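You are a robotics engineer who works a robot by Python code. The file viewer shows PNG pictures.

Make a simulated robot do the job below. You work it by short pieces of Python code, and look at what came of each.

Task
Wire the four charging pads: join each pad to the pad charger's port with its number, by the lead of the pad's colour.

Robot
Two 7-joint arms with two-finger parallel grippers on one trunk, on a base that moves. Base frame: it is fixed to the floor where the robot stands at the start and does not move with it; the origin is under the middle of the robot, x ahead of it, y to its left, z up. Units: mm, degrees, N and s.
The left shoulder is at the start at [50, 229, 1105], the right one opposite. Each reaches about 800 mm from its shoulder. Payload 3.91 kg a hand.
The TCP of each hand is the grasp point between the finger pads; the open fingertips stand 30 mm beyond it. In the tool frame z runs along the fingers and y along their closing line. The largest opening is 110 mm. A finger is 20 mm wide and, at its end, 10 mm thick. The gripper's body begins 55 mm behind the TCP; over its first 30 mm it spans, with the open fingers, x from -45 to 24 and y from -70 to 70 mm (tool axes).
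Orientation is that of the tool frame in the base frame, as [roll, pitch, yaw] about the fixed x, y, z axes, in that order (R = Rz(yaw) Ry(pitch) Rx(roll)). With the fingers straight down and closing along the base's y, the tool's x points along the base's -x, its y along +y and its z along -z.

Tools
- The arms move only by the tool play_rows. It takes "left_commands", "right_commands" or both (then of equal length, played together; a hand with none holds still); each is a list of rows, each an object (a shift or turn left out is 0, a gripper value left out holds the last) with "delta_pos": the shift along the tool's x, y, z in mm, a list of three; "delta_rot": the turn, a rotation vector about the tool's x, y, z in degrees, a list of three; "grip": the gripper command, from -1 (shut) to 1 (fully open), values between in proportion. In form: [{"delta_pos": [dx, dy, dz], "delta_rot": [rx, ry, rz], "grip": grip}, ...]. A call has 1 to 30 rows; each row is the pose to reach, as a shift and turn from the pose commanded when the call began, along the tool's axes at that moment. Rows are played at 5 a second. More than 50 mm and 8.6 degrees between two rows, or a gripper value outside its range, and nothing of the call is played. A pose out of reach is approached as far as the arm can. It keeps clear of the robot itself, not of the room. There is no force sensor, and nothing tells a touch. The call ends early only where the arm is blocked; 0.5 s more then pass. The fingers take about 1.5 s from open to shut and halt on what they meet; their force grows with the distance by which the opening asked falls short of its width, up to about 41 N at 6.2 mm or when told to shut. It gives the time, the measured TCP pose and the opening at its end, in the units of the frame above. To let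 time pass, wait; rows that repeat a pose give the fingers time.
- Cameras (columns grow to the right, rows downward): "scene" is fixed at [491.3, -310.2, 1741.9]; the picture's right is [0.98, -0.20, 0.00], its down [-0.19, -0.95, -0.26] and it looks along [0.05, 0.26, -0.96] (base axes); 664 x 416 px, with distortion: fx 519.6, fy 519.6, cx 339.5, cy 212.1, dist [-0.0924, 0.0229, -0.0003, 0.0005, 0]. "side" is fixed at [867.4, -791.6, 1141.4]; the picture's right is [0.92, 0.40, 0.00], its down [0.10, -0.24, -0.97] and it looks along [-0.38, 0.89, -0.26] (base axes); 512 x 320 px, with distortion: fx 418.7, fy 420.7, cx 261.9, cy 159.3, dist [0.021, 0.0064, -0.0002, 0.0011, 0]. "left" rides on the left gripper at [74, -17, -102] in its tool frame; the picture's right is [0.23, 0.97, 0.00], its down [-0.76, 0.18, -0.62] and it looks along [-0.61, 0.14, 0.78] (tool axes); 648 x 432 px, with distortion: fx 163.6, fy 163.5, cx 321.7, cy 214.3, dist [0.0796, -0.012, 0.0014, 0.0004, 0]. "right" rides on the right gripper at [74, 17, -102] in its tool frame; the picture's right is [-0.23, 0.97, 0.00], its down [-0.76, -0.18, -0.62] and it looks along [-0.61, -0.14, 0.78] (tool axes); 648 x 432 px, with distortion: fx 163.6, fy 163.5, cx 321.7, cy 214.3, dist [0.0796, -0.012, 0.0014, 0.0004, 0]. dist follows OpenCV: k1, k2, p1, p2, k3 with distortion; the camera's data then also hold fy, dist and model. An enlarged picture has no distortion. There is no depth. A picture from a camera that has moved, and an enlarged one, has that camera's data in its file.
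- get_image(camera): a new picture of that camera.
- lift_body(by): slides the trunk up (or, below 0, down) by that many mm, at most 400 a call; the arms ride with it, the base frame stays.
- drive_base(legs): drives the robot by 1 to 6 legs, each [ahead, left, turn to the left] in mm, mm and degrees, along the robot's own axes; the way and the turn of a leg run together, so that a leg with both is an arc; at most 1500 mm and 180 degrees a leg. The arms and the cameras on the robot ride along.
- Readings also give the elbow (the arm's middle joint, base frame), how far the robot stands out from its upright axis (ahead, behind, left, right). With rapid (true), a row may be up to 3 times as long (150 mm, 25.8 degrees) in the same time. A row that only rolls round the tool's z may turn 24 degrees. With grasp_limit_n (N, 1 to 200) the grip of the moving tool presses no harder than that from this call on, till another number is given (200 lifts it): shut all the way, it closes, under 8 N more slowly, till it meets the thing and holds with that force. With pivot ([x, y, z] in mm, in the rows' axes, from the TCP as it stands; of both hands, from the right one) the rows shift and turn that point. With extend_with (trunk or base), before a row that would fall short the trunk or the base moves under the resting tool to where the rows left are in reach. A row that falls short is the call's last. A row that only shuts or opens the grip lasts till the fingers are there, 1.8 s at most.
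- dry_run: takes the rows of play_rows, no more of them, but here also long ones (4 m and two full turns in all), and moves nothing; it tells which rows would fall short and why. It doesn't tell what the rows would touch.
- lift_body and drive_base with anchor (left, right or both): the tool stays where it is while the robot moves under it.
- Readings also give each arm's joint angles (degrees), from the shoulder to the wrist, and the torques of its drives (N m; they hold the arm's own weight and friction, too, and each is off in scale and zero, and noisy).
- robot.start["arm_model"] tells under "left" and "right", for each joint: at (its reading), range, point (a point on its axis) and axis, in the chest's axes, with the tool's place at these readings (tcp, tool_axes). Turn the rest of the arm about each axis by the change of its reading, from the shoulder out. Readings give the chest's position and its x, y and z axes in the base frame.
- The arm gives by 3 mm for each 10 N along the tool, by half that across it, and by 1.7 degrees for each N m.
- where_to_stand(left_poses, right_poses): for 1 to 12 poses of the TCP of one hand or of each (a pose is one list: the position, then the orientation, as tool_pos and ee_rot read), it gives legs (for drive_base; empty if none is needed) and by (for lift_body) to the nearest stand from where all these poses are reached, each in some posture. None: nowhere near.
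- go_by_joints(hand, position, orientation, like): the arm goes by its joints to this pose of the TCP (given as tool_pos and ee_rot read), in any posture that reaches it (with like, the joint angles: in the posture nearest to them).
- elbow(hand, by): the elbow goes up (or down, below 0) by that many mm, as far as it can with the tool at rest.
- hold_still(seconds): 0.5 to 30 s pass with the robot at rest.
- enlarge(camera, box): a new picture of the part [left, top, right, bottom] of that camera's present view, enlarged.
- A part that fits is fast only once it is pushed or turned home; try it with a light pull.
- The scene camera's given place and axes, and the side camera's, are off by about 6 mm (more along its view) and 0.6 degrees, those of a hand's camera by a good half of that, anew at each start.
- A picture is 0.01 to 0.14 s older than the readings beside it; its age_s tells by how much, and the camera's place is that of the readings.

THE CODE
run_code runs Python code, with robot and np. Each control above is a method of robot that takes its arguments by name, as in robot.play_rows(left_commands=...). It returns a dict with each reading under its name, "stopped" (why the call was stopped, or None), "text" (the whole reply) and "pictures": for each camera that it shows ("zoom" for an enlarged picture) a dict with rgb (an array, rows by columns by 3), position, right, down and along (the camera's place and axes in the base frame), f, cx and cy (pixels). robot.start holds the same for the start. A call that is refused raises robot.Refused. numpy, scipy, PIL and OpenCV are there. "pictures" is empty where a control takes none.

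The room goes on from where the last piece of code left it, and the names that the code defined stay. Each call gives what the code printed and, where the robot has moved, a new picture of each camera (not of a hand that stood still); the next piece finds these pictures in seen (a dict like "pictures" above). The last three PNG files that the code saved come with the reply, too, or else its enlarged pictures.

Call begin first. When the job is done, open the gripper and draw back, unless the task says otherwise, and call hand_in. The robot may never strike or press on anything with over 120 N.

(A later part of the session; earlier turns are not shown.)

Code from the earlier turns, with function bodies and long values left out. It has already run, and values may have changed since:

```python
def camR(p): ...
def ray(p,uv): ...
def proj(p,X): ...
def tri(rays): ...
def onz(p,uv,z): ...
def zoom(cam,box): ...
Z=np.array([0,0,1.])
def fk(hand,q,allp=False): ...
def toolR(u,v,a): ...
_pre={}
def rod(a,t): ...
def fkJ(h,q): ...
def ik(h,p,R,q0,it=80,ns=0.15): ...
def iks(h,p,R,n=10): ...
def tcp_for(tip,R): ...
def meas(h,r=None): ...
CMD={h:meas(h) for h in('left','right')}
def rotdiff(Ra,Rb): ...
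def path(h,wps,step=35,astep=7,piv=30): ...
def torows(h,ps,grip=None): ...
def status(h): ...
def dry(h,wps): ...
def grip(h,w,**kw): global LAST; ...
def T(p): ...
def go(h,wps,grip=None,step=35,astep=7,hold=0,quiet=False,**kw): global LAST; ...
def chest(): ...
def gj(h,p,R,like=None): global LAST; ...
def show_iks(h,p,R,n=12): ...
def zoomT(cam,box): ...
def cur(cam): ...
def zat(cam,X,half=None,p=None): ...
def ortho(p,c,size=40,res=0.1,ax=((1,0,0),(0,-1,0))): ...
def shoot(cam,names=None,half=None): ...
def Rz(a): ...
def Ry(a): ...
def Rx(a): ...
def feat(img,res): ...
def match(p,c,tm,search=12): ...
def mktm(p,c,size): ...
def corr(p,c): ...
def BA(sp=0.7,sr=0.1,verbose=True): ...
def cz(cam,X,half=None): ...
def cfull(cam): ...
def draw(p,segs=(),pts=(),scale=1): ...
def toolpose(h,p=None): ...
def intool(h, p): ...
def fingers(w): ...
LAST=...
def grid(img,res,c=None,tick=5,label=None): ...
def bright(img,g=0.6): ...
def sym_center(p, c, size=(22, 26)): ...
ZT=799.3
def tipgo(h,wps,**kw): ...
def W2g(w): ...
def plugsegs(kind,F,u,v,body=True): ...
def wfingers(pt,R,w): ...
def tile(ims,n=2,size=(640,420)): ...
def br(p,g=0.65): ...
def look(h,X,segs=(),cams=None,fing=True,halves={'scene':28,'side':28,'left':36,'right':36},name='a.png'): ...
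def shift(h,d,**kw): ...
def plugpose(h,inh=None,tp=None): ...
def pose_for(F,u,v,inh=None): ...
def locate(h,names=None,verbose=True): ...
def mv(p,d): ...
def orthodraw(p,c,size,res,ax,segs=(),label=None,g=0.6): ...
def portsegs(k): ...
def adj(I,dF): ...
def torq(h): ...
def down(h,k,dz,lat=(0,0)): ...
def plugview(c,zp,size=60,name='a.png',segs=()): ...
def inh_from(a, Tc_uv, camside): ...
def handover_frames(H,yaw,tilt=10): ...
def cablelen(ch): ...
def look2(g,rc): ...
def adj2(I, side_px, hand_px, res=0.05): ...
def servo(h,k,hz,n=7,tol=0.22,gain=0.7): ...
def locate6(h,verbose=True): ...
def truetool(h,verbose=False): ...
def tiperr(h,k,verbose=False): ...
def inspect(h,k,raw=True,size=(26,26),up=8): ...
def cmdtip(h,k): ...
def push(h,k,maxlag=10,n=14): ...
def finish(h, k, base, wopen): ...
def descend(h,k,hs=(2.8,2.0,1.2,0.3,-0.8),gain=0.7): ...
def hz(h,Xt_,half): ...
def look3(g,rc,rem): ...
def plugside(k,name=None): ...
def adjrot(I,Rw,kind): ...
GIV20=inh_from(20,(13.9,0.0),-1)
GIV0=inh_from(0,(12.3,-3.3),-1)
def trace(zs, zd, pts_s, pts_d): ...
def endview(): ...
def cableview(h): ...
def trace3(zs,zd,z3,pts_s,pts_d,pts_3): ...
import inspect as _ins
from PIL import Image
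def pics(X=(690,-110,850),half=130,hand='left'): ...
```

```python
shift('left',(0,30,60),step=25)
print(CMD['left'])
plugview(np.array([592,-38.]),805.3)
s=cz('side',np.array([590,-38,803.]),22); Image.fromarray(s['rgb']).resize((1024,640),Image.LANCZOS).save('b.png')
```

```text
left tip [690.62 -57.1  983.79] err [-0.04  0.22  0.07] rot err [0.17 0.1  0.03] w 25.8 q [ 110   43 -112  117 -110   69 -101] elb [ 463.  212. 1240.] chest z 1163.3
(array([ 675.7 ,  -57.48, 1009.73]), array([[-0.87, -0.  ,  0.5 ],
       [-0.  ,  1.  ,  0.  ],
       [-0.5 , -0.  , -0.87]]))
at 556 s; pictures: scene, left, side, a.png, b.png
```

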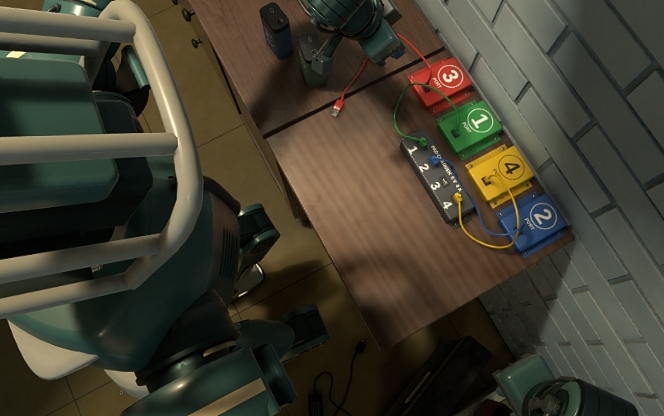

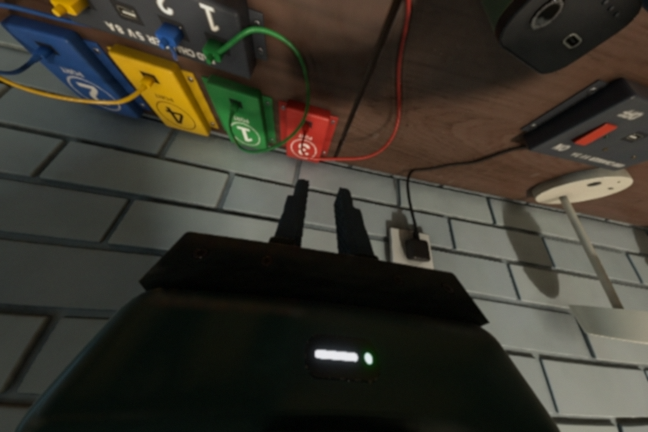

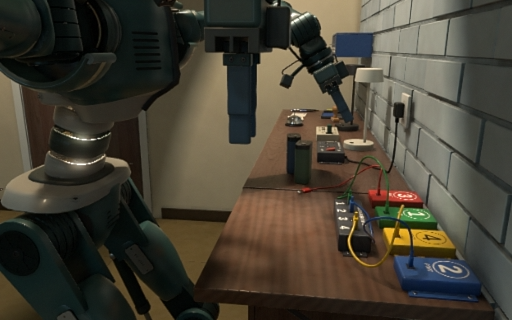

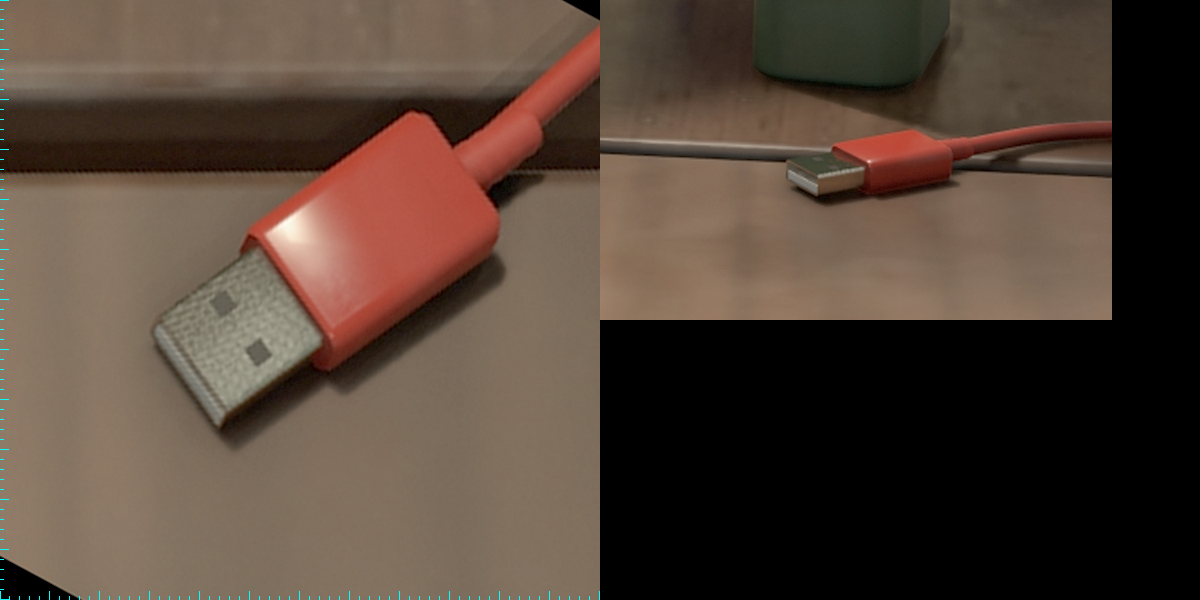

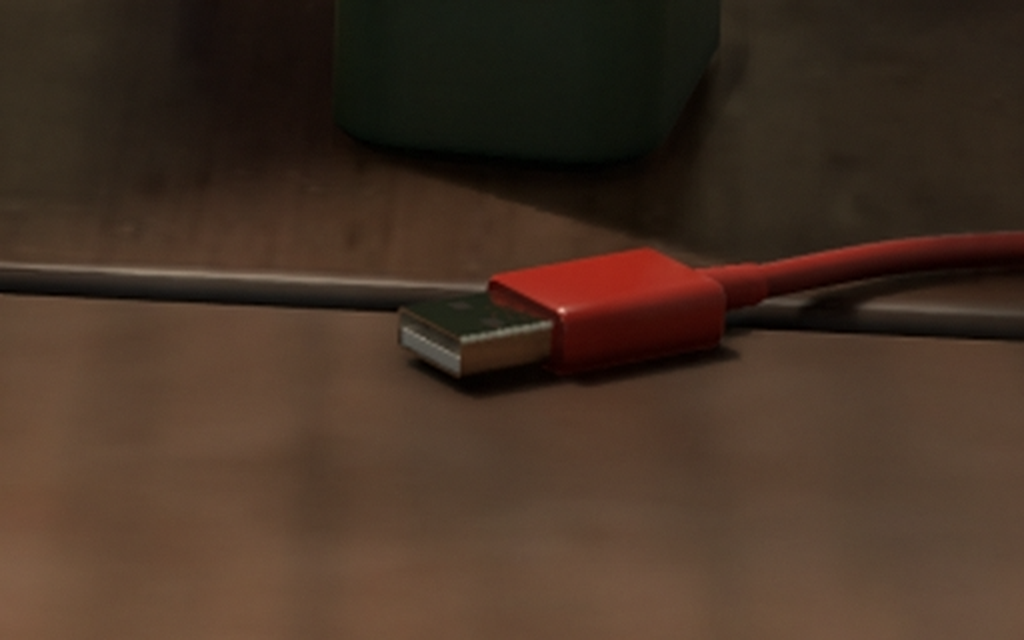

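```python
np.set_printoptions(precision=2,suppress=True,linewidth=150)
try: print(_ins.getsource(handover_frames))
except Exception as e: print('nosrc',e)
H=np.array([570,-335,890.])
out=handover_frames(H,-10,10); print(out)
print(GIV0,GIV20)
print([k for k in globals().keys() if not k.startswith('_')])
```

```text
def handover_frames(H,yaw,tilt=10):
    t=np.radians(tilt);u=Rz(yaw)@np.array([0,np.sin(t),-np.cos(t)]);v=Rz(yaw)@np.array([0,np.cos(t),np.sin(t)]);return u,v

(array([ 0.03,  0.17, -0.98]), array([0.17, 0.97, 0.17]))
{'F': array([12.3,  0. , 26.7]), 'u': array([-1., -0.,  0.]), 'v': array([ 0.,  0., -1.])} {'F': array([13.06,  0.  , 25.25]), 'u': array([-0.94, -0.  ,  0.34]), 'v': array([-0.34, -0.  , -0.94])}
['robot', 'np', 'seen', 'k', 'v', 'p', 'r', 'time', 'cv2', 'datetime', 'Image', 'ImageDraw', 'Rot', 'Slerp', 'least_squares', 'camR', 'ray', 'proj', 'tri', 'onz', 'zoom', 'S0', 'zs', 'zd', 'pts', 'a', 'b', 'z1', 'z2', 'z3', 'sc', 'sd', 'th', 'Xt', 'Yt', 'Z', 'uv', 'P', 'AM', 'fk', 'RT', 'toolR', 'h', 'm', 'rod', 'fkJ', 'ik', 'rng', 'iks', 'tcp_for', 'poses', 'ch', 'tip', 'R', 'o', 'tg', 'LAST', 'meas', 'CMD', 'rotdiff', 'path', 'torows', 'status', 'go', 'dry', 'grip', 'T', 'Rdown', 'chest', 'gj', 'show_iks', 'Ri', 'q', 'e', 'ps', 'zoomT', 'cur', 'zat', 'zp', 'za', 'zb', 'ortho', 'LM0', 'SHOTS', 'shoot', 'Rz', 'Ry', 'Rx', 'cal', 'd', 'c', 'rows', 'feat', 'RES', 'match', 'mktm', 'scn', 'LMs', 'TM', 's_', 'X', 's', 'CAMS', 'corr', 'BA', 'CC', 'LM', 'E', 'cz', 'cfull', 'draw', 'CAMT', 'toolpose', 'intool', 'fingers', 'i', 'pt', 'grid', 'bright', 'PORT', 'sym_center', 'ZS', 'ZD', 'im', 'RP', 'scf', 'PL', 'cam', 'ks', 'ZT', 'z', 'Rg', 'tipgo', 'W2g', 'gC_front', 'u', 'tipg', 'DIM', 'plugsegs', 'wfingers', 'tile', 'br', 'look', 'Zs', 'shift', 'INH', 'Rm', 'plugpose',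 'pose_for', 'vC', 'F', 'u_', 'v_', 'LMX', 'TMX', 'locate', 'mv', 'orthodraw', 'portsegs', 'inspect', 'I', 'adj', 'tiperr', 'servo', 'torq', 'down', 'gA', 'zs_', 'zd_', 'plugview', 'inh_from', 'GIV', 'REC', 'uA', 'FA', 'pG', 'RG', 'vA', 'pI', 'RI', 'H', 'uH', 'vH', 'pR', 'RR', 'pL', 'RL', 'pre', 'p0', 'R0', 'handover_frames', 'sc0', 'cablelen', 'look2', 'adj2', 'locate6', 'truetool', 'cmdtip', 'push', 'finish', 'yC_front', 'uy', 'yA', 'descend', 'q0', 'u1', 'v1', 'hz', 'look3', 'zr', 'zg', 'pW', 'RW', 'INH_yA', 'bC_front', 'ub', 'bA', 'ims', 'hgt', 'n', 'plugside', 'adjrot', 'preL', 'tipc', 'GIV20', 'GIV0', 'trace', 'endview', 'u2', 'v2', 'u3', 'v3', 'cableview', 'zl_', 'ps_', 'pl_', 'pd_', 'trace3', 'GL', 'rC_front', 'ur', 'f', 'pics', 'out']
at 556 s; pictures: none, as the robot has not moved
```

```python
uA=np.array([-0.8,-0.6,0]);FA=np.array([590.8,-37.8,ZT+3.8])
MOV=inh_from(-30,(-12,2.6),-1)
pM,RM=pose_for(FA,uA,Z,MOV);print(pM,RM)
print(np.round(LAST['left_joints']) if 'left_joints' in LAST else [k for k in LAST])
print('move grasp');show_iks('left',pM,RM)
MOV2=inh_from(-30,(-12,2.6),1)
pM2,RM2=pose_for(FA,uA,Z,MOV2)
print('move grasp cam tip side');show_iks('left',pM2,RM2)
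F2=np.array([580,-110,ZT+3.8]);u2=np.array([-0.5,-0.866,0])
print('GIV20');pG,RG=pose_for(F2,u2,Z,GIV20);show_iks('left',pG,RG)
uH,vH=handover_frames(H,-10,10)
print('handover');pG,RG=pose_for(H,uH,vH,GIV20);show_iks('left',pG,RG);
print(_pre['left'][3] if '_pre' in globals() else '')
```

```text
[588.4  -39.6  831.68] [[ 0.69  0.6   0.4 ]
 [ 0.52 -0.8   0.3 ]
 [ 0.5   0.   -0.87]]
['stopped', 'text', 'time_s', 'left_tool_pos', 'left_ee_rot', 'left_width', 'left_joint angles', 'left_joint torques', 'left_elbow', 'right_tool_pos', 'right_ee_rot', 'right_width', 'right_joint angles', 'right_joint torques', 'right_elbow', "left joints allow a turn about the tool's z of", 'trunk travel left (down, up)', 'robot x, y, heading', 'stands out', 'chest position', 'chest axes', 'pictures']
move grasp
[73, 39, -106, 120, -140, 92, 127] 22 elb [478, 189, 1085]
[72, 39, -105, 120, 39, -93, -54] 22 elb [476, 190, 1080]
[48, 39, -78, 120, 27, -103, -70] 11 elb [427, 192, 997]
[-2, -15, -13, 120, 144, 96, 35] 8 elb [244, -71, 864]
move grasp cam tip side
[82, 36, -115, 120, -136, 87, -48] 24 elb [494, 178, 1117]
[1, -4, -19, 120, -29, -102, 45] 13 elb [259, -18, 855]
GIV20
[70, 41, -92, 103, -91, 68, 119] 40 elb [467, 199, 1076]
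[64, 41, -86, 103, 86, -72, -61] 40 elb [460, 199, 1057]
[54, 39, -72, 103, -101, 80, 118] 34 elb [443, 192, 1019]
handover
[38, 19, -56, 96, -94, 59, -51] 42 elb [431, 96, 936]
[34, 16, -50, 96, 82, -65, 128] 38 elb [417, 81, 920]
[80, 24, -110, 96, -37, 22, -76] 36 elb [522, 119, 1106]
[[ -66.  170.]
 [ -23.  147.]
 [-147.  147.]
 [   2.  144.]
 [-164.  164.]
 [-115.  115.]
 [-172.  172.]]
at 556 s; pictures: none, as the robot has not moved
```

```python
MOV2=inh_from(-30,(-10,2.6),1)
pM,RM=pose_for(FA,uA,Z,MOV2)
go('left',[(pM-70*RM[:,2]+[0,0,80],RM)],grip=W2g(30),step=22,astep=5)
go('left',[(pM-70*RM[:,2],RM),(pM-22*RM[:,2],RM)],step=16,hold=1)
Zs=look('left',FA,plugsegs('A',FA,uA,Z))
s=cz('side',np.array([590,0,880.]),70); Image.fromarray(br(s)['rgb']).resize((1024,640),Image.LANCZOS).save('b.png')
Image.fromarray(br(cfull('left'))['rgb']).resize((1296,864)).save('c.png')
```

```text
left tip [571.14 -53.08 945.37] err [ 0.27 -0.34 -1.  ] rot err [ 0.12 -0.16  0.03] w 29.7 q [ 107   33 -112  133 -110   93  -43] elb [ 494.  164. 1232.] chest z 1162.4
left tip [589.51 -38.6  824.67] err [-0.56 -0.27 -0.13] rot err [ 0.12 -0.16  0.03] w 29.7 q [  92   31 -124  123 -129   84  -40] elb [ 507.  157. 1162.] chest z 1162.4
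tip by camera pose [592.07 -39.45 823.44]
at 560 s; pictures: scene, left, side, a.png, b.png, c.png
```

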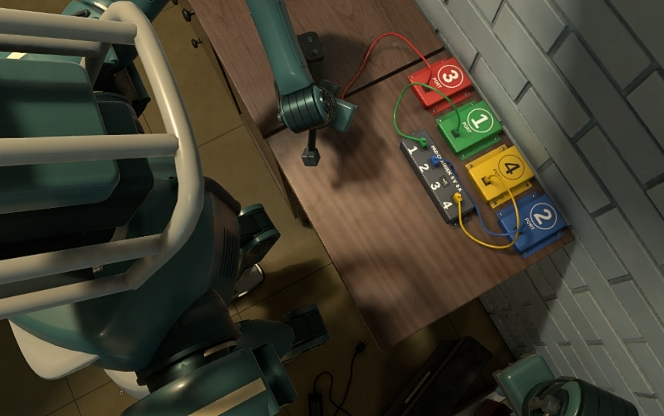

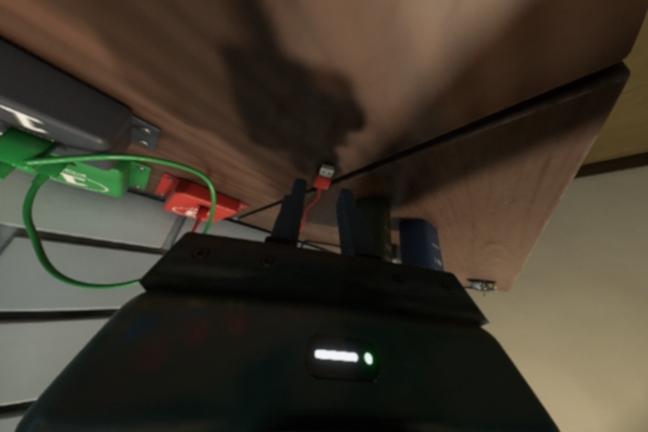

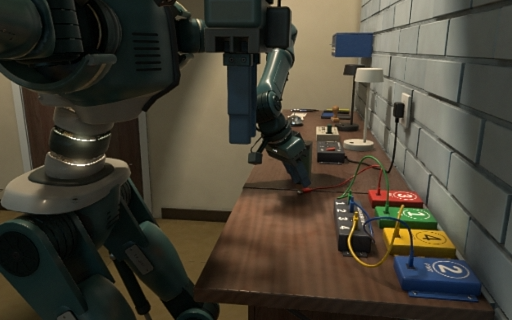

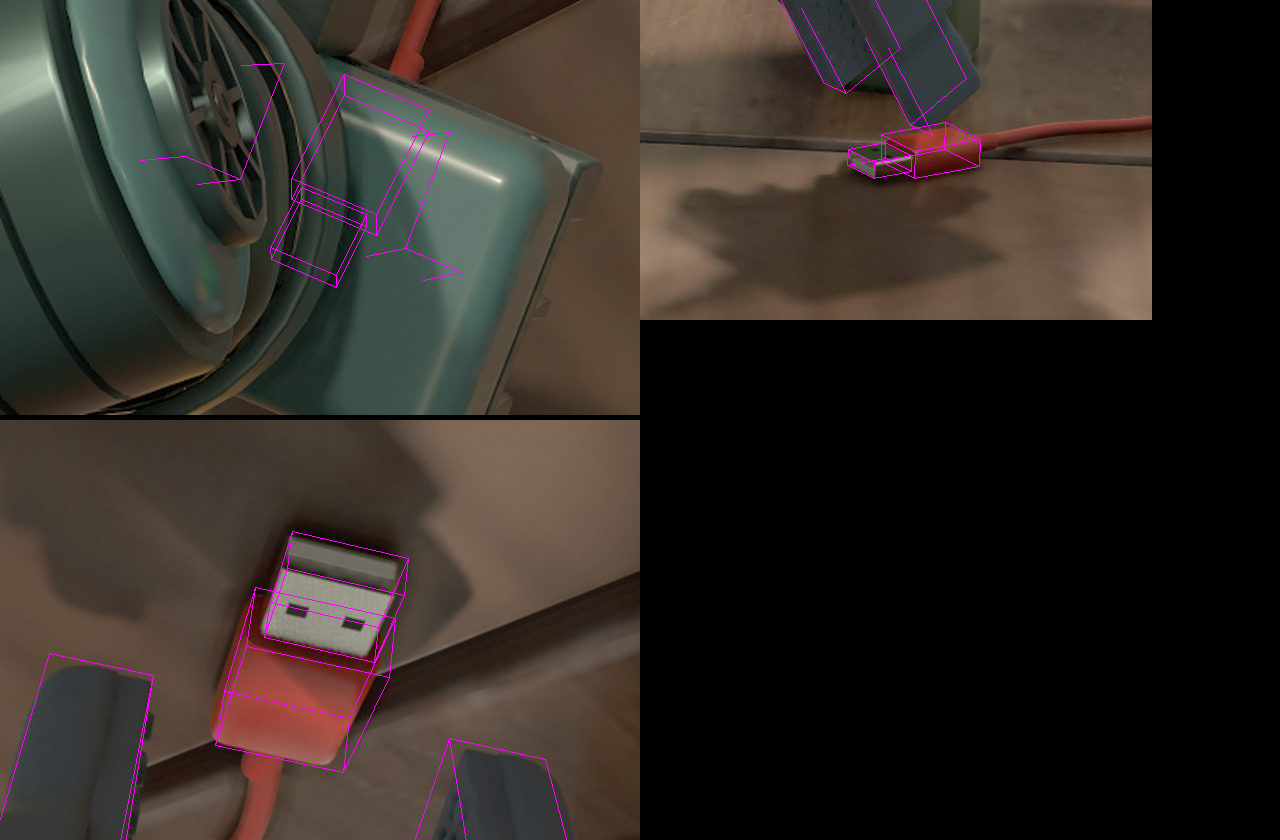

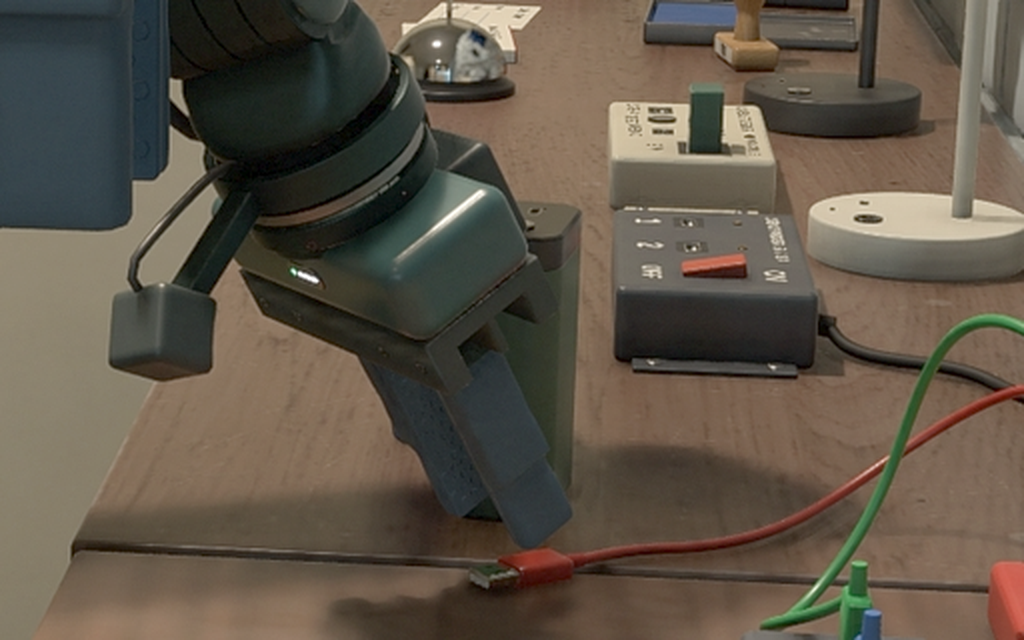

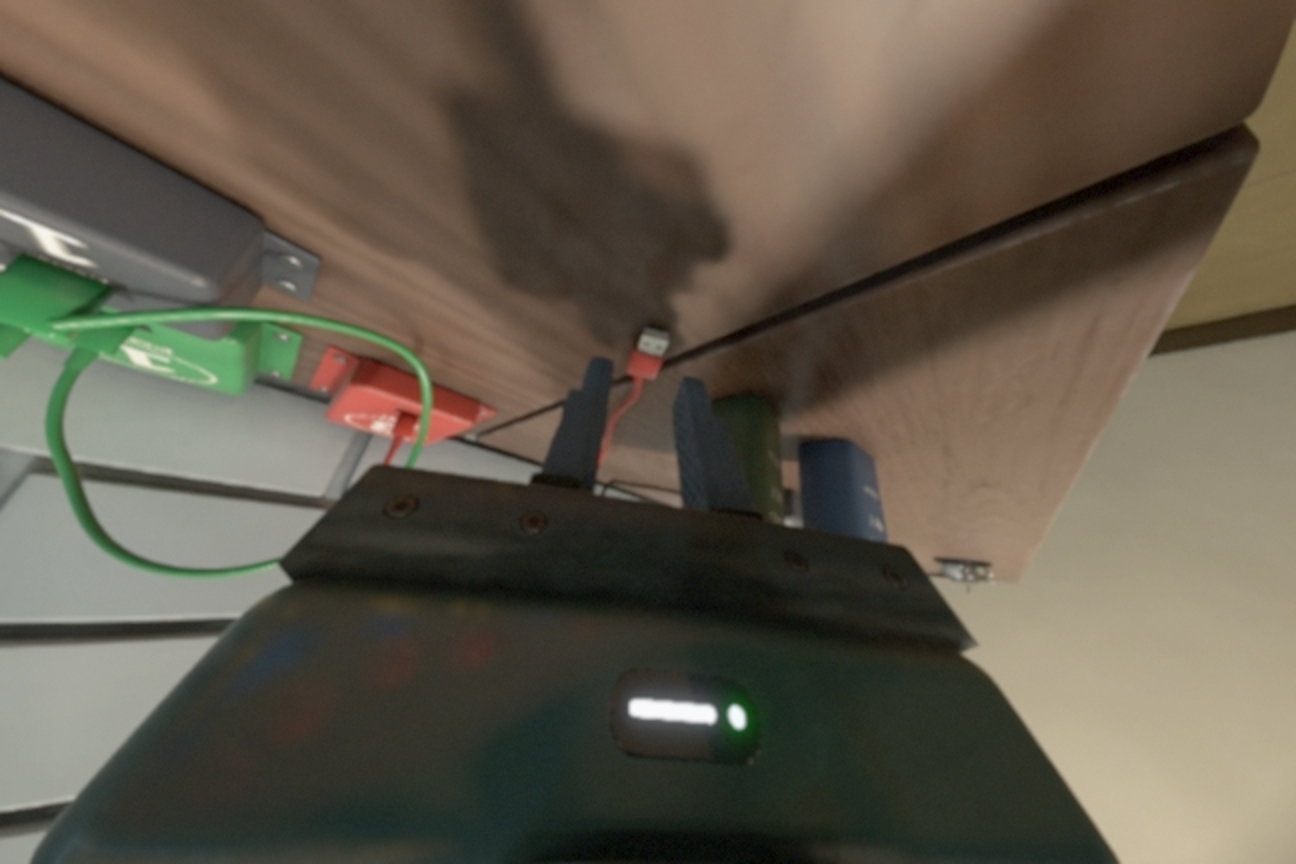

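```python
go('left',[(pM+[-1,0,0.5],RM)],step=6,hold=1)
grip('left',0)
print(LAST['left_width'])
s=cz('side',np.array([590,0,850.]),60); Image.fromarray(br(s)['rgb']).resize((1024,640),Image.LANCZOS).save('b.png')
Image.fromarray(br(hz('left',MOV2['F'],54))['rgb']).save('a.png')
```

```text
left tip [595.77 -30.86 805.97] err [-2.1   0.88 -0.28] rot err [ 0.12 -0.16  0.03] w 29.7 q [  90   32 -126  121 -132   82  -41] elb [ 505.  160. 1151.] chest z 1162.4
left width 14.0 None
14.0
at 562 s; pictures: scene, left, side, b.png, a.png
```

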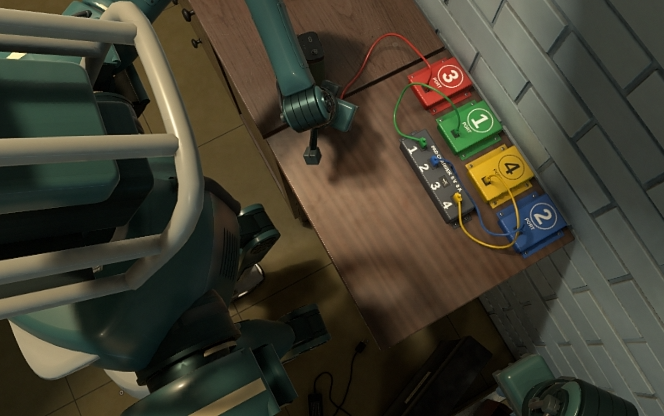

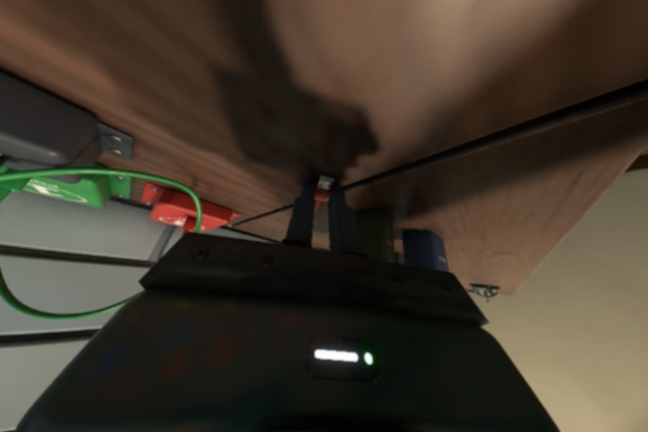

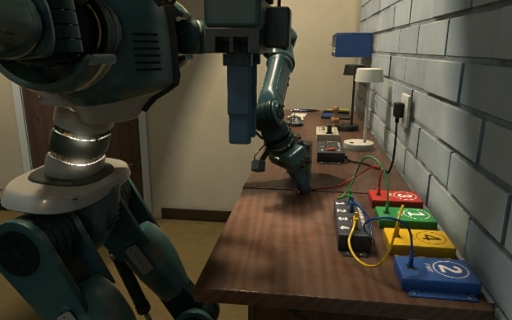

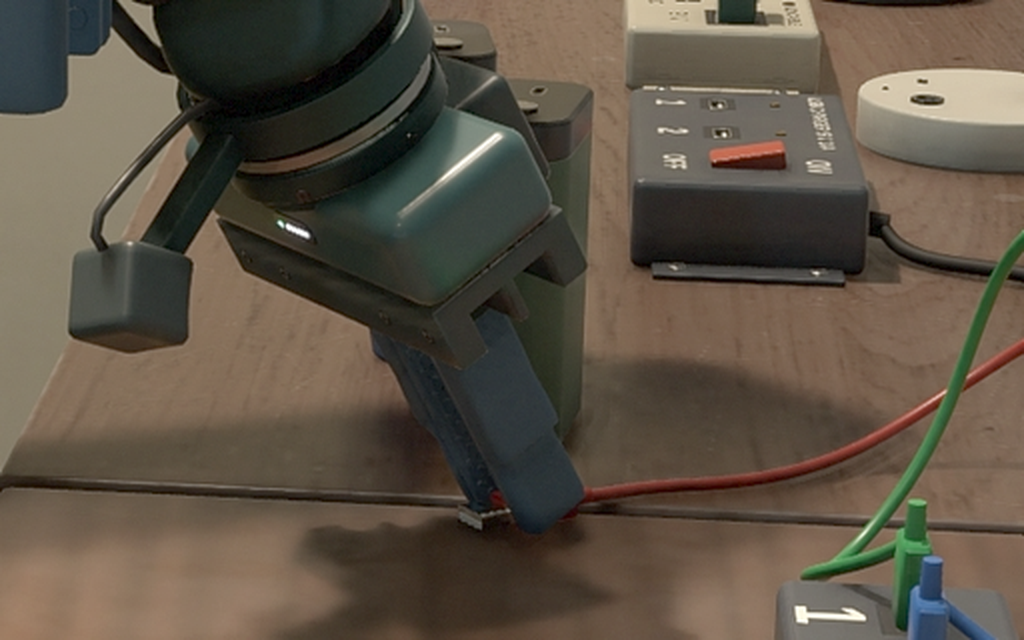

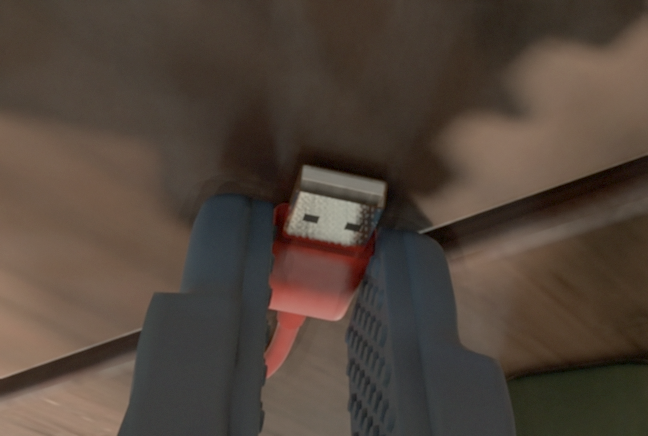

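```python
F2=np.array([575,-112,ZT+3.8])
pM2,RM2=pose_for(F2,uA,Z,MOV2)
p0,_=CMD['left']
go('left',[(p0+[-4,-4,8],RM),(pM2+[0,0,10],RM2)],step=12)
go('left',[(pM2+[0,0,0.8],RM2)],step=4,hold=2)
grip('left',30)
go('left',[(pM2-30*RM2[:,2]+[0,0,5],RM2),(pM2-60*RM2[:,2]+[0,20,80],RM2)],step=18)
pics((660,-90,830),130)
Image.fromarray(br(cfull('left'))['rgb']).resize((1296,864)).save('c.png')
```

```text
left tip [ 583.36 -106.56  814.87] err [ 0.29 -0.62 -0.88] rot err [ 0.12 -0.16  0.03] w 14.0 q [  88   18 -120  117 -126   88  -36] elb [ 536.   92. 1143.] chest z 1162.9
left tip [ 582.15 -105.36  805.47] err [-0.92  0.58 -1.08] rot err [ 0.12 -0.16  0.03] w 14.0 q [  87   18 -121  116 -127   87  -35] elb [ 534.   89. 1138.] chest z 1162.9
left width 30.1 None
left tip [ 558.91 -104.51  937.77] err [-0.14 -0.59  0.06] rot err [ 0.12 -0.16  0.13] w 30.1 q [ 101   23 -107  129 -109   98  -37] elb [ 524.  113. 1211.] chest z 1162.9
at 568 s; pictures: scene, left, side, a.png, b.png, c.png
```

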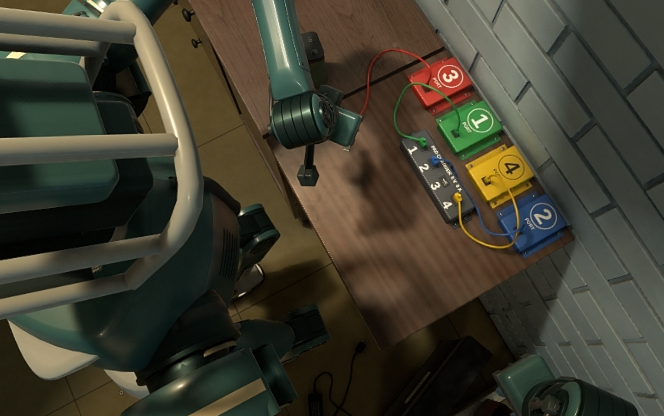

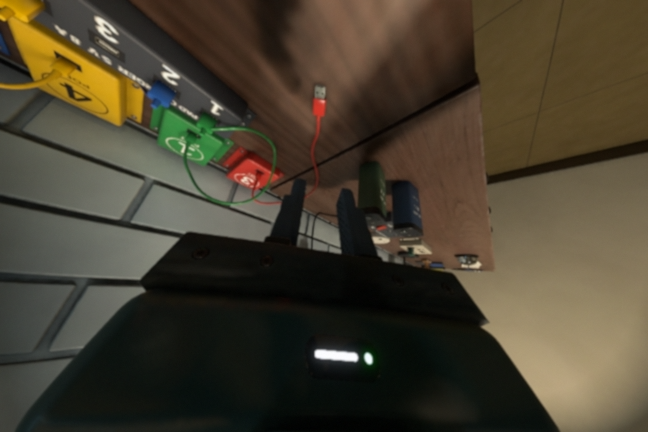

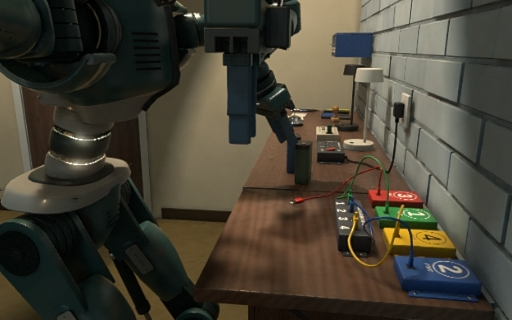

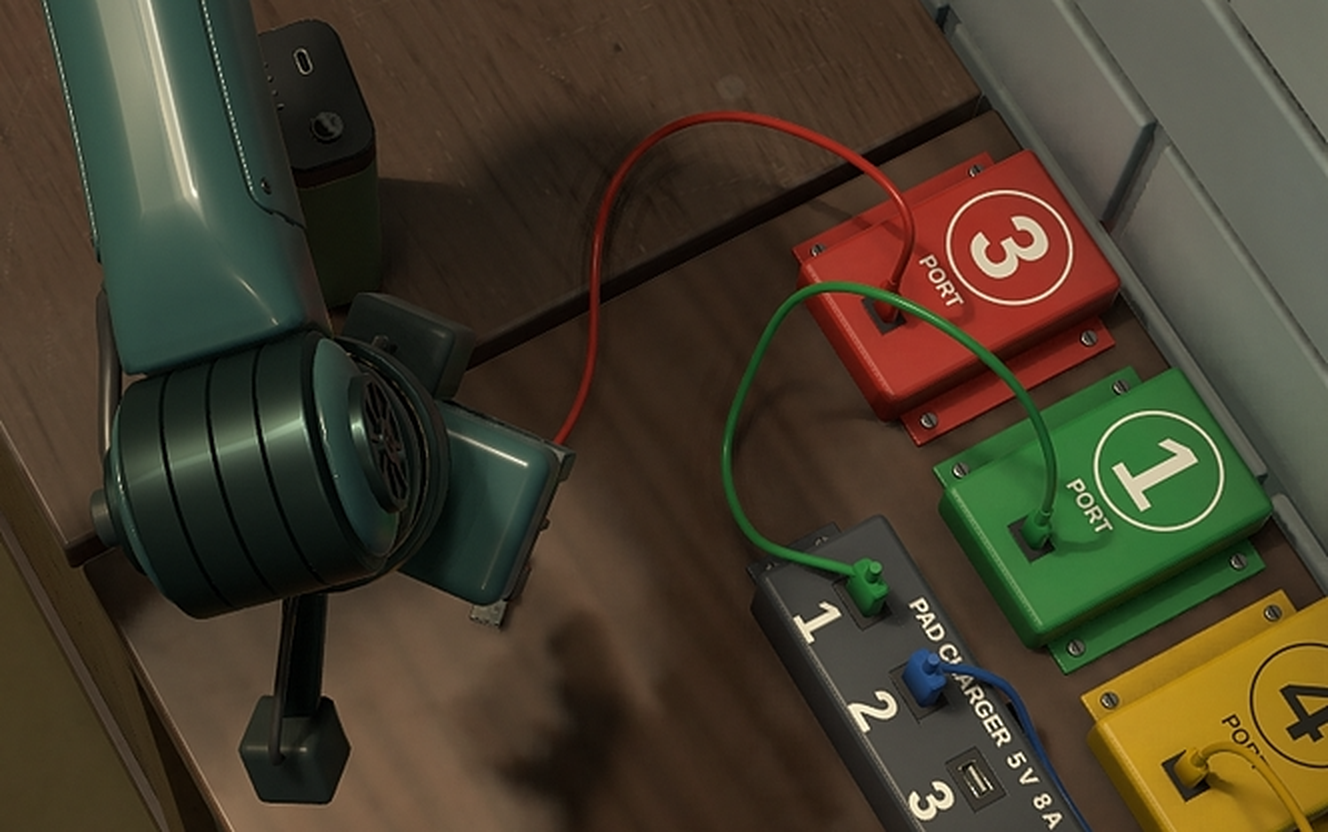

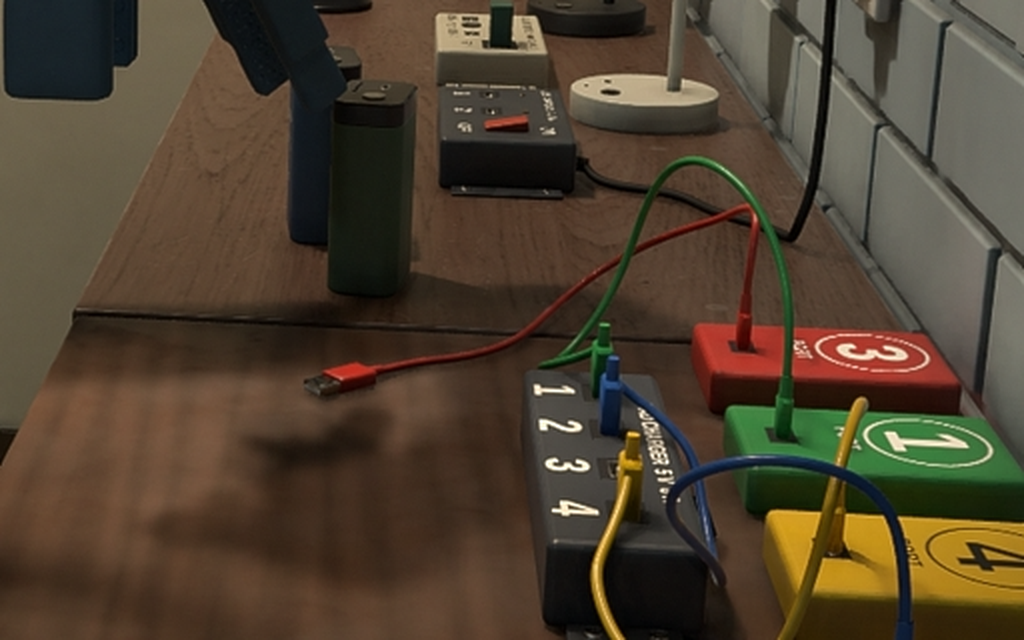

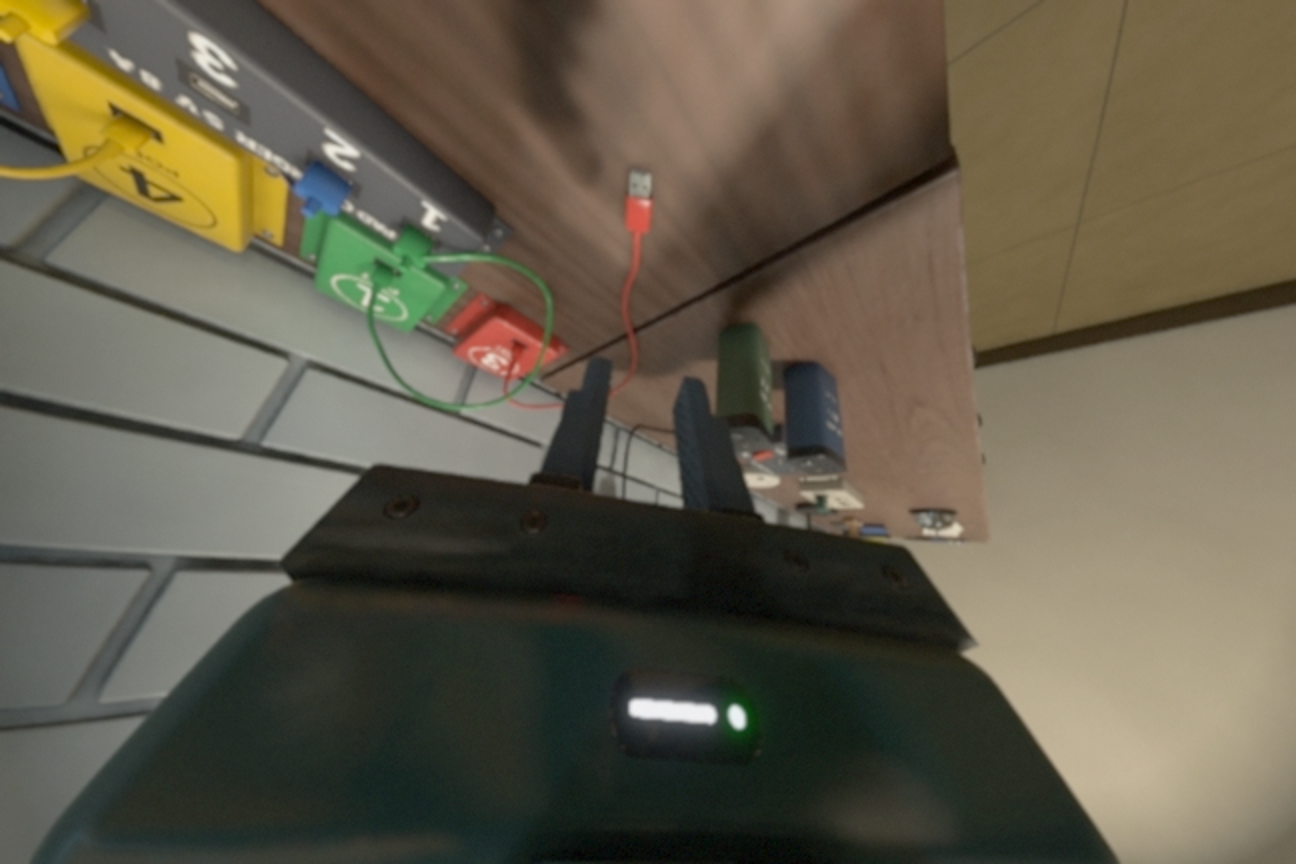

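```python
def Rvert(ang):
    x=np.array([np.cos(np.radians(ang)),np.sin(np.radians(ang)),0]);z=-np.array([0,0,1.]);return np.array([x,np.cross(z,x),z]).T
pG,RG=pose_for(F2,uA,Z,GIV20)
pp=np.array([600,-60,1010.])
go('left',[(pp,Rvert(225)),(pp,Rvert(280)),(pp,Rvert(335)),(pp+[0,0,-10],RG)],step=25,astep=8)
plugview(np.array([575,-112.]),805.3)
```

```text
left tip [591.91 -66.23 972.23] err [ 0.23 -0.15  0.4 ] rot err [0.17 0.25 0.03] w 30.1 q [ 101   44 -102  101  -63   84   90] elb [ 465.  216. 1204.] chest z 1164.6
at 574 s; pictures: scene, left, side, a.png
```

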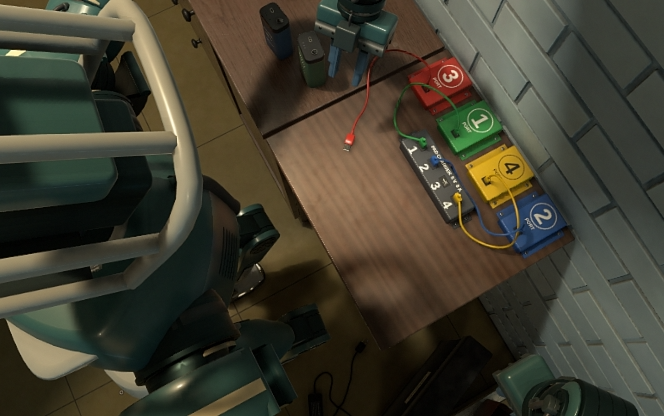

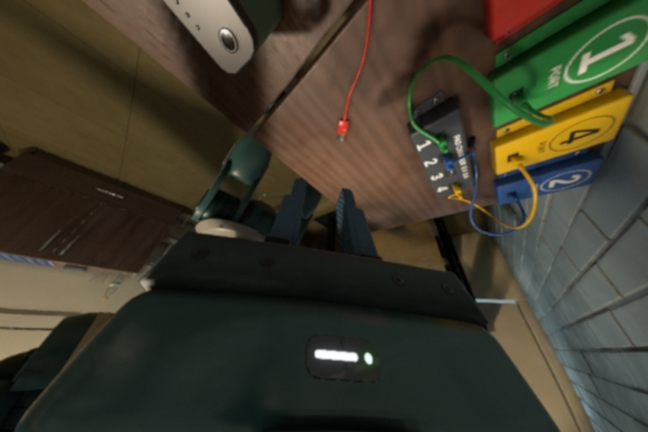

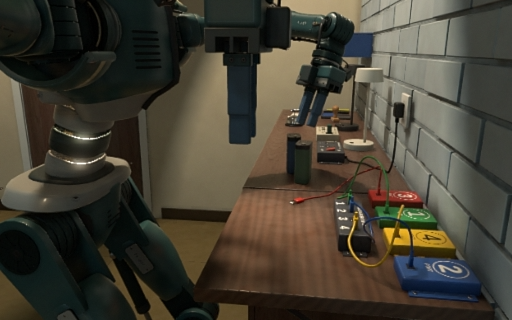

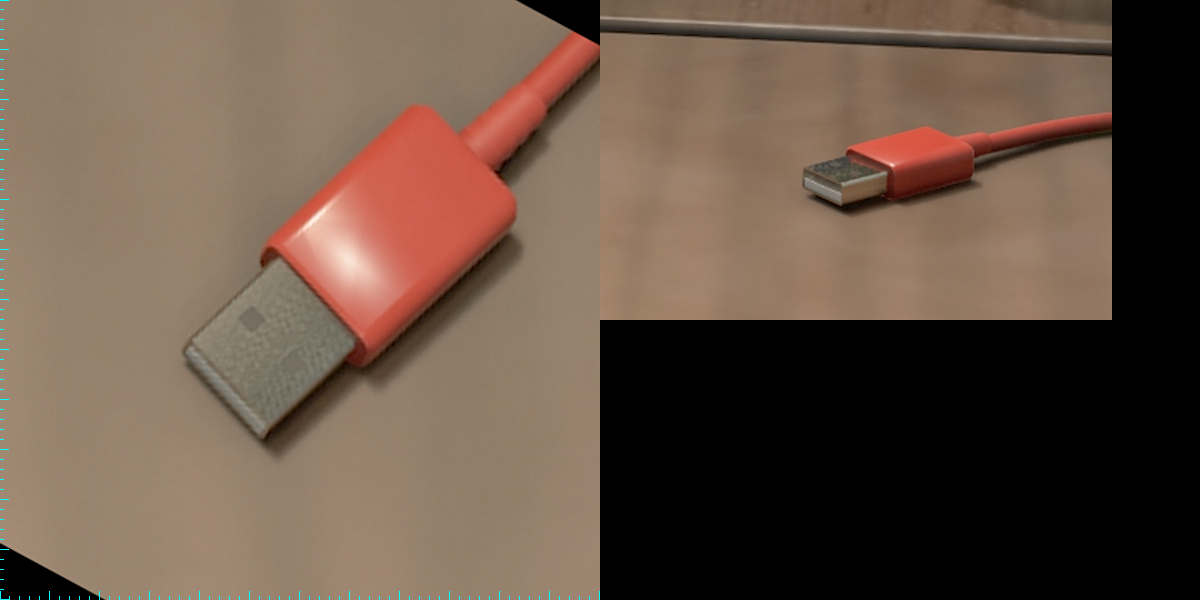

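```python
GIV=dict(GIV20)
uA=np.array([-0.711,-0.703,0]);uA/=np.linalg.norm(uA);FA=np.array([576.55,-111.7,ZT+3.8])
pG,RG=pose_for(FA,uA,Z,GIV)
go('left',[(pG+[0,0,110],RG),(pG+[0,0,12],RG)],step=18,hold=1)
Zs=look('left',FA,plugsegs('A',FA,uA,Z))
print('target tip',pG+30*RG[:,2])
```

```text
left tip [ 565.46 -122.    814.89] err [-1.28 -0.52 -0.19] rot err [-0.06 -0.2  -0.21] w 30.1 q [  85   36 -111  101  -78   62  103] elb [ 497.  177. 1139.] chest z 1166.8
tip by camera pose [ 566.41 -122.49  814.22]
target tip [ 566.67 -121.47  803.1 ]
at 577 s; pictures: scene, left, side, a.png
```

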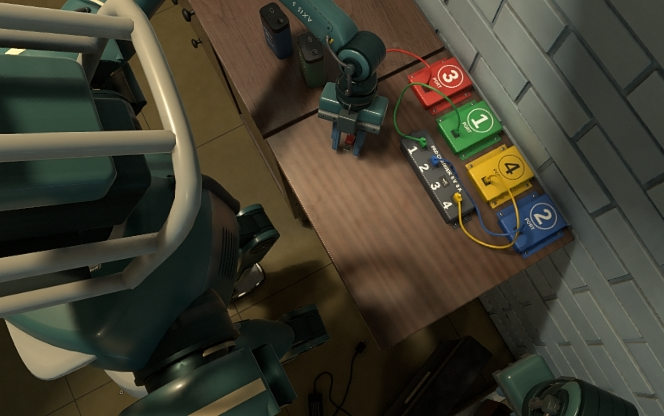

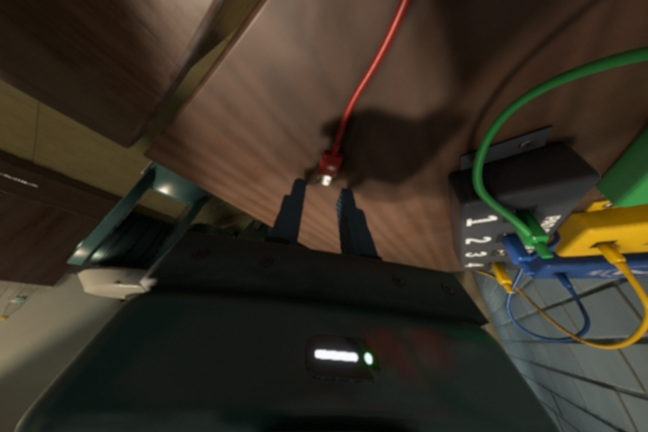

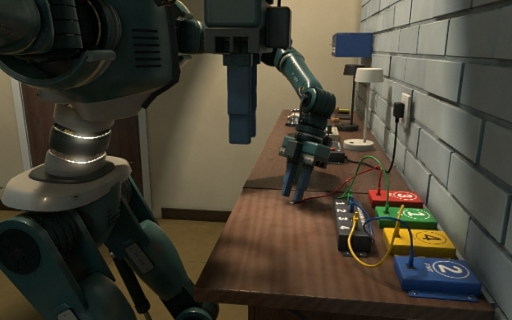

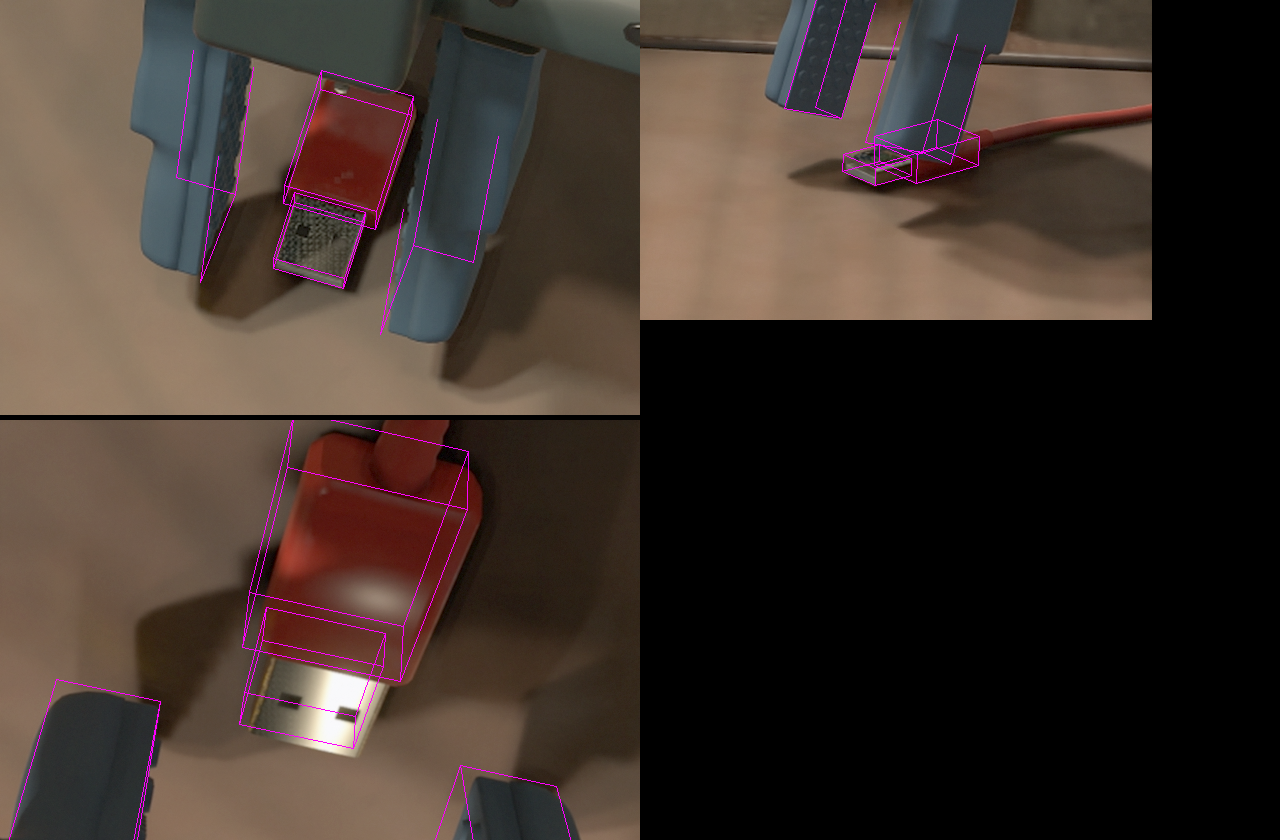

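```python
go('left',[(pG+[0.3,0.5,0.7],RG)],step=4,hold=2)
grip('left',0)
shift('left',(0,0,25),step=8)
zg=hz('left',GIV['F']-8*GIV['u'],40)
a=draw(br(zg),plugsegs('A',GIV['F'],GIV['u'],GIV['v'])+fingers(LAST['left_width']))
F_,u_,v_=plugpose('left',GIV)
b=draw(br(cz('side',F_,22)),plugsegs('A',F_,u_,v_))
c=draw(br(cz('scene',F_,28)),plugsegs('A',F_,u_,v_))
tile([a,b,c]).save('a.png')
```

```text
left tip [ 566.44 -122.36  803.39] err [-0.55 -1.43 -0.39] rot err [ 0.   -0.14 -0.34] w 30.1 q [  84   36 -111  100  -79   61  102] elb [ 495.  177. 1133.] chest z 1166.7
left width 11.2 None
left tip [ 565.07 -121.82  829.09] err [-2.03 -0.78  0.31] rot err [-0.06 -0.2   0.29] w 11.2 q [  88   37 -112  103  -76   62  104] elb [ 497.  179. 1150.] chest z 1161.9
at 581 s; pictures: scene, left, side, a.png
```

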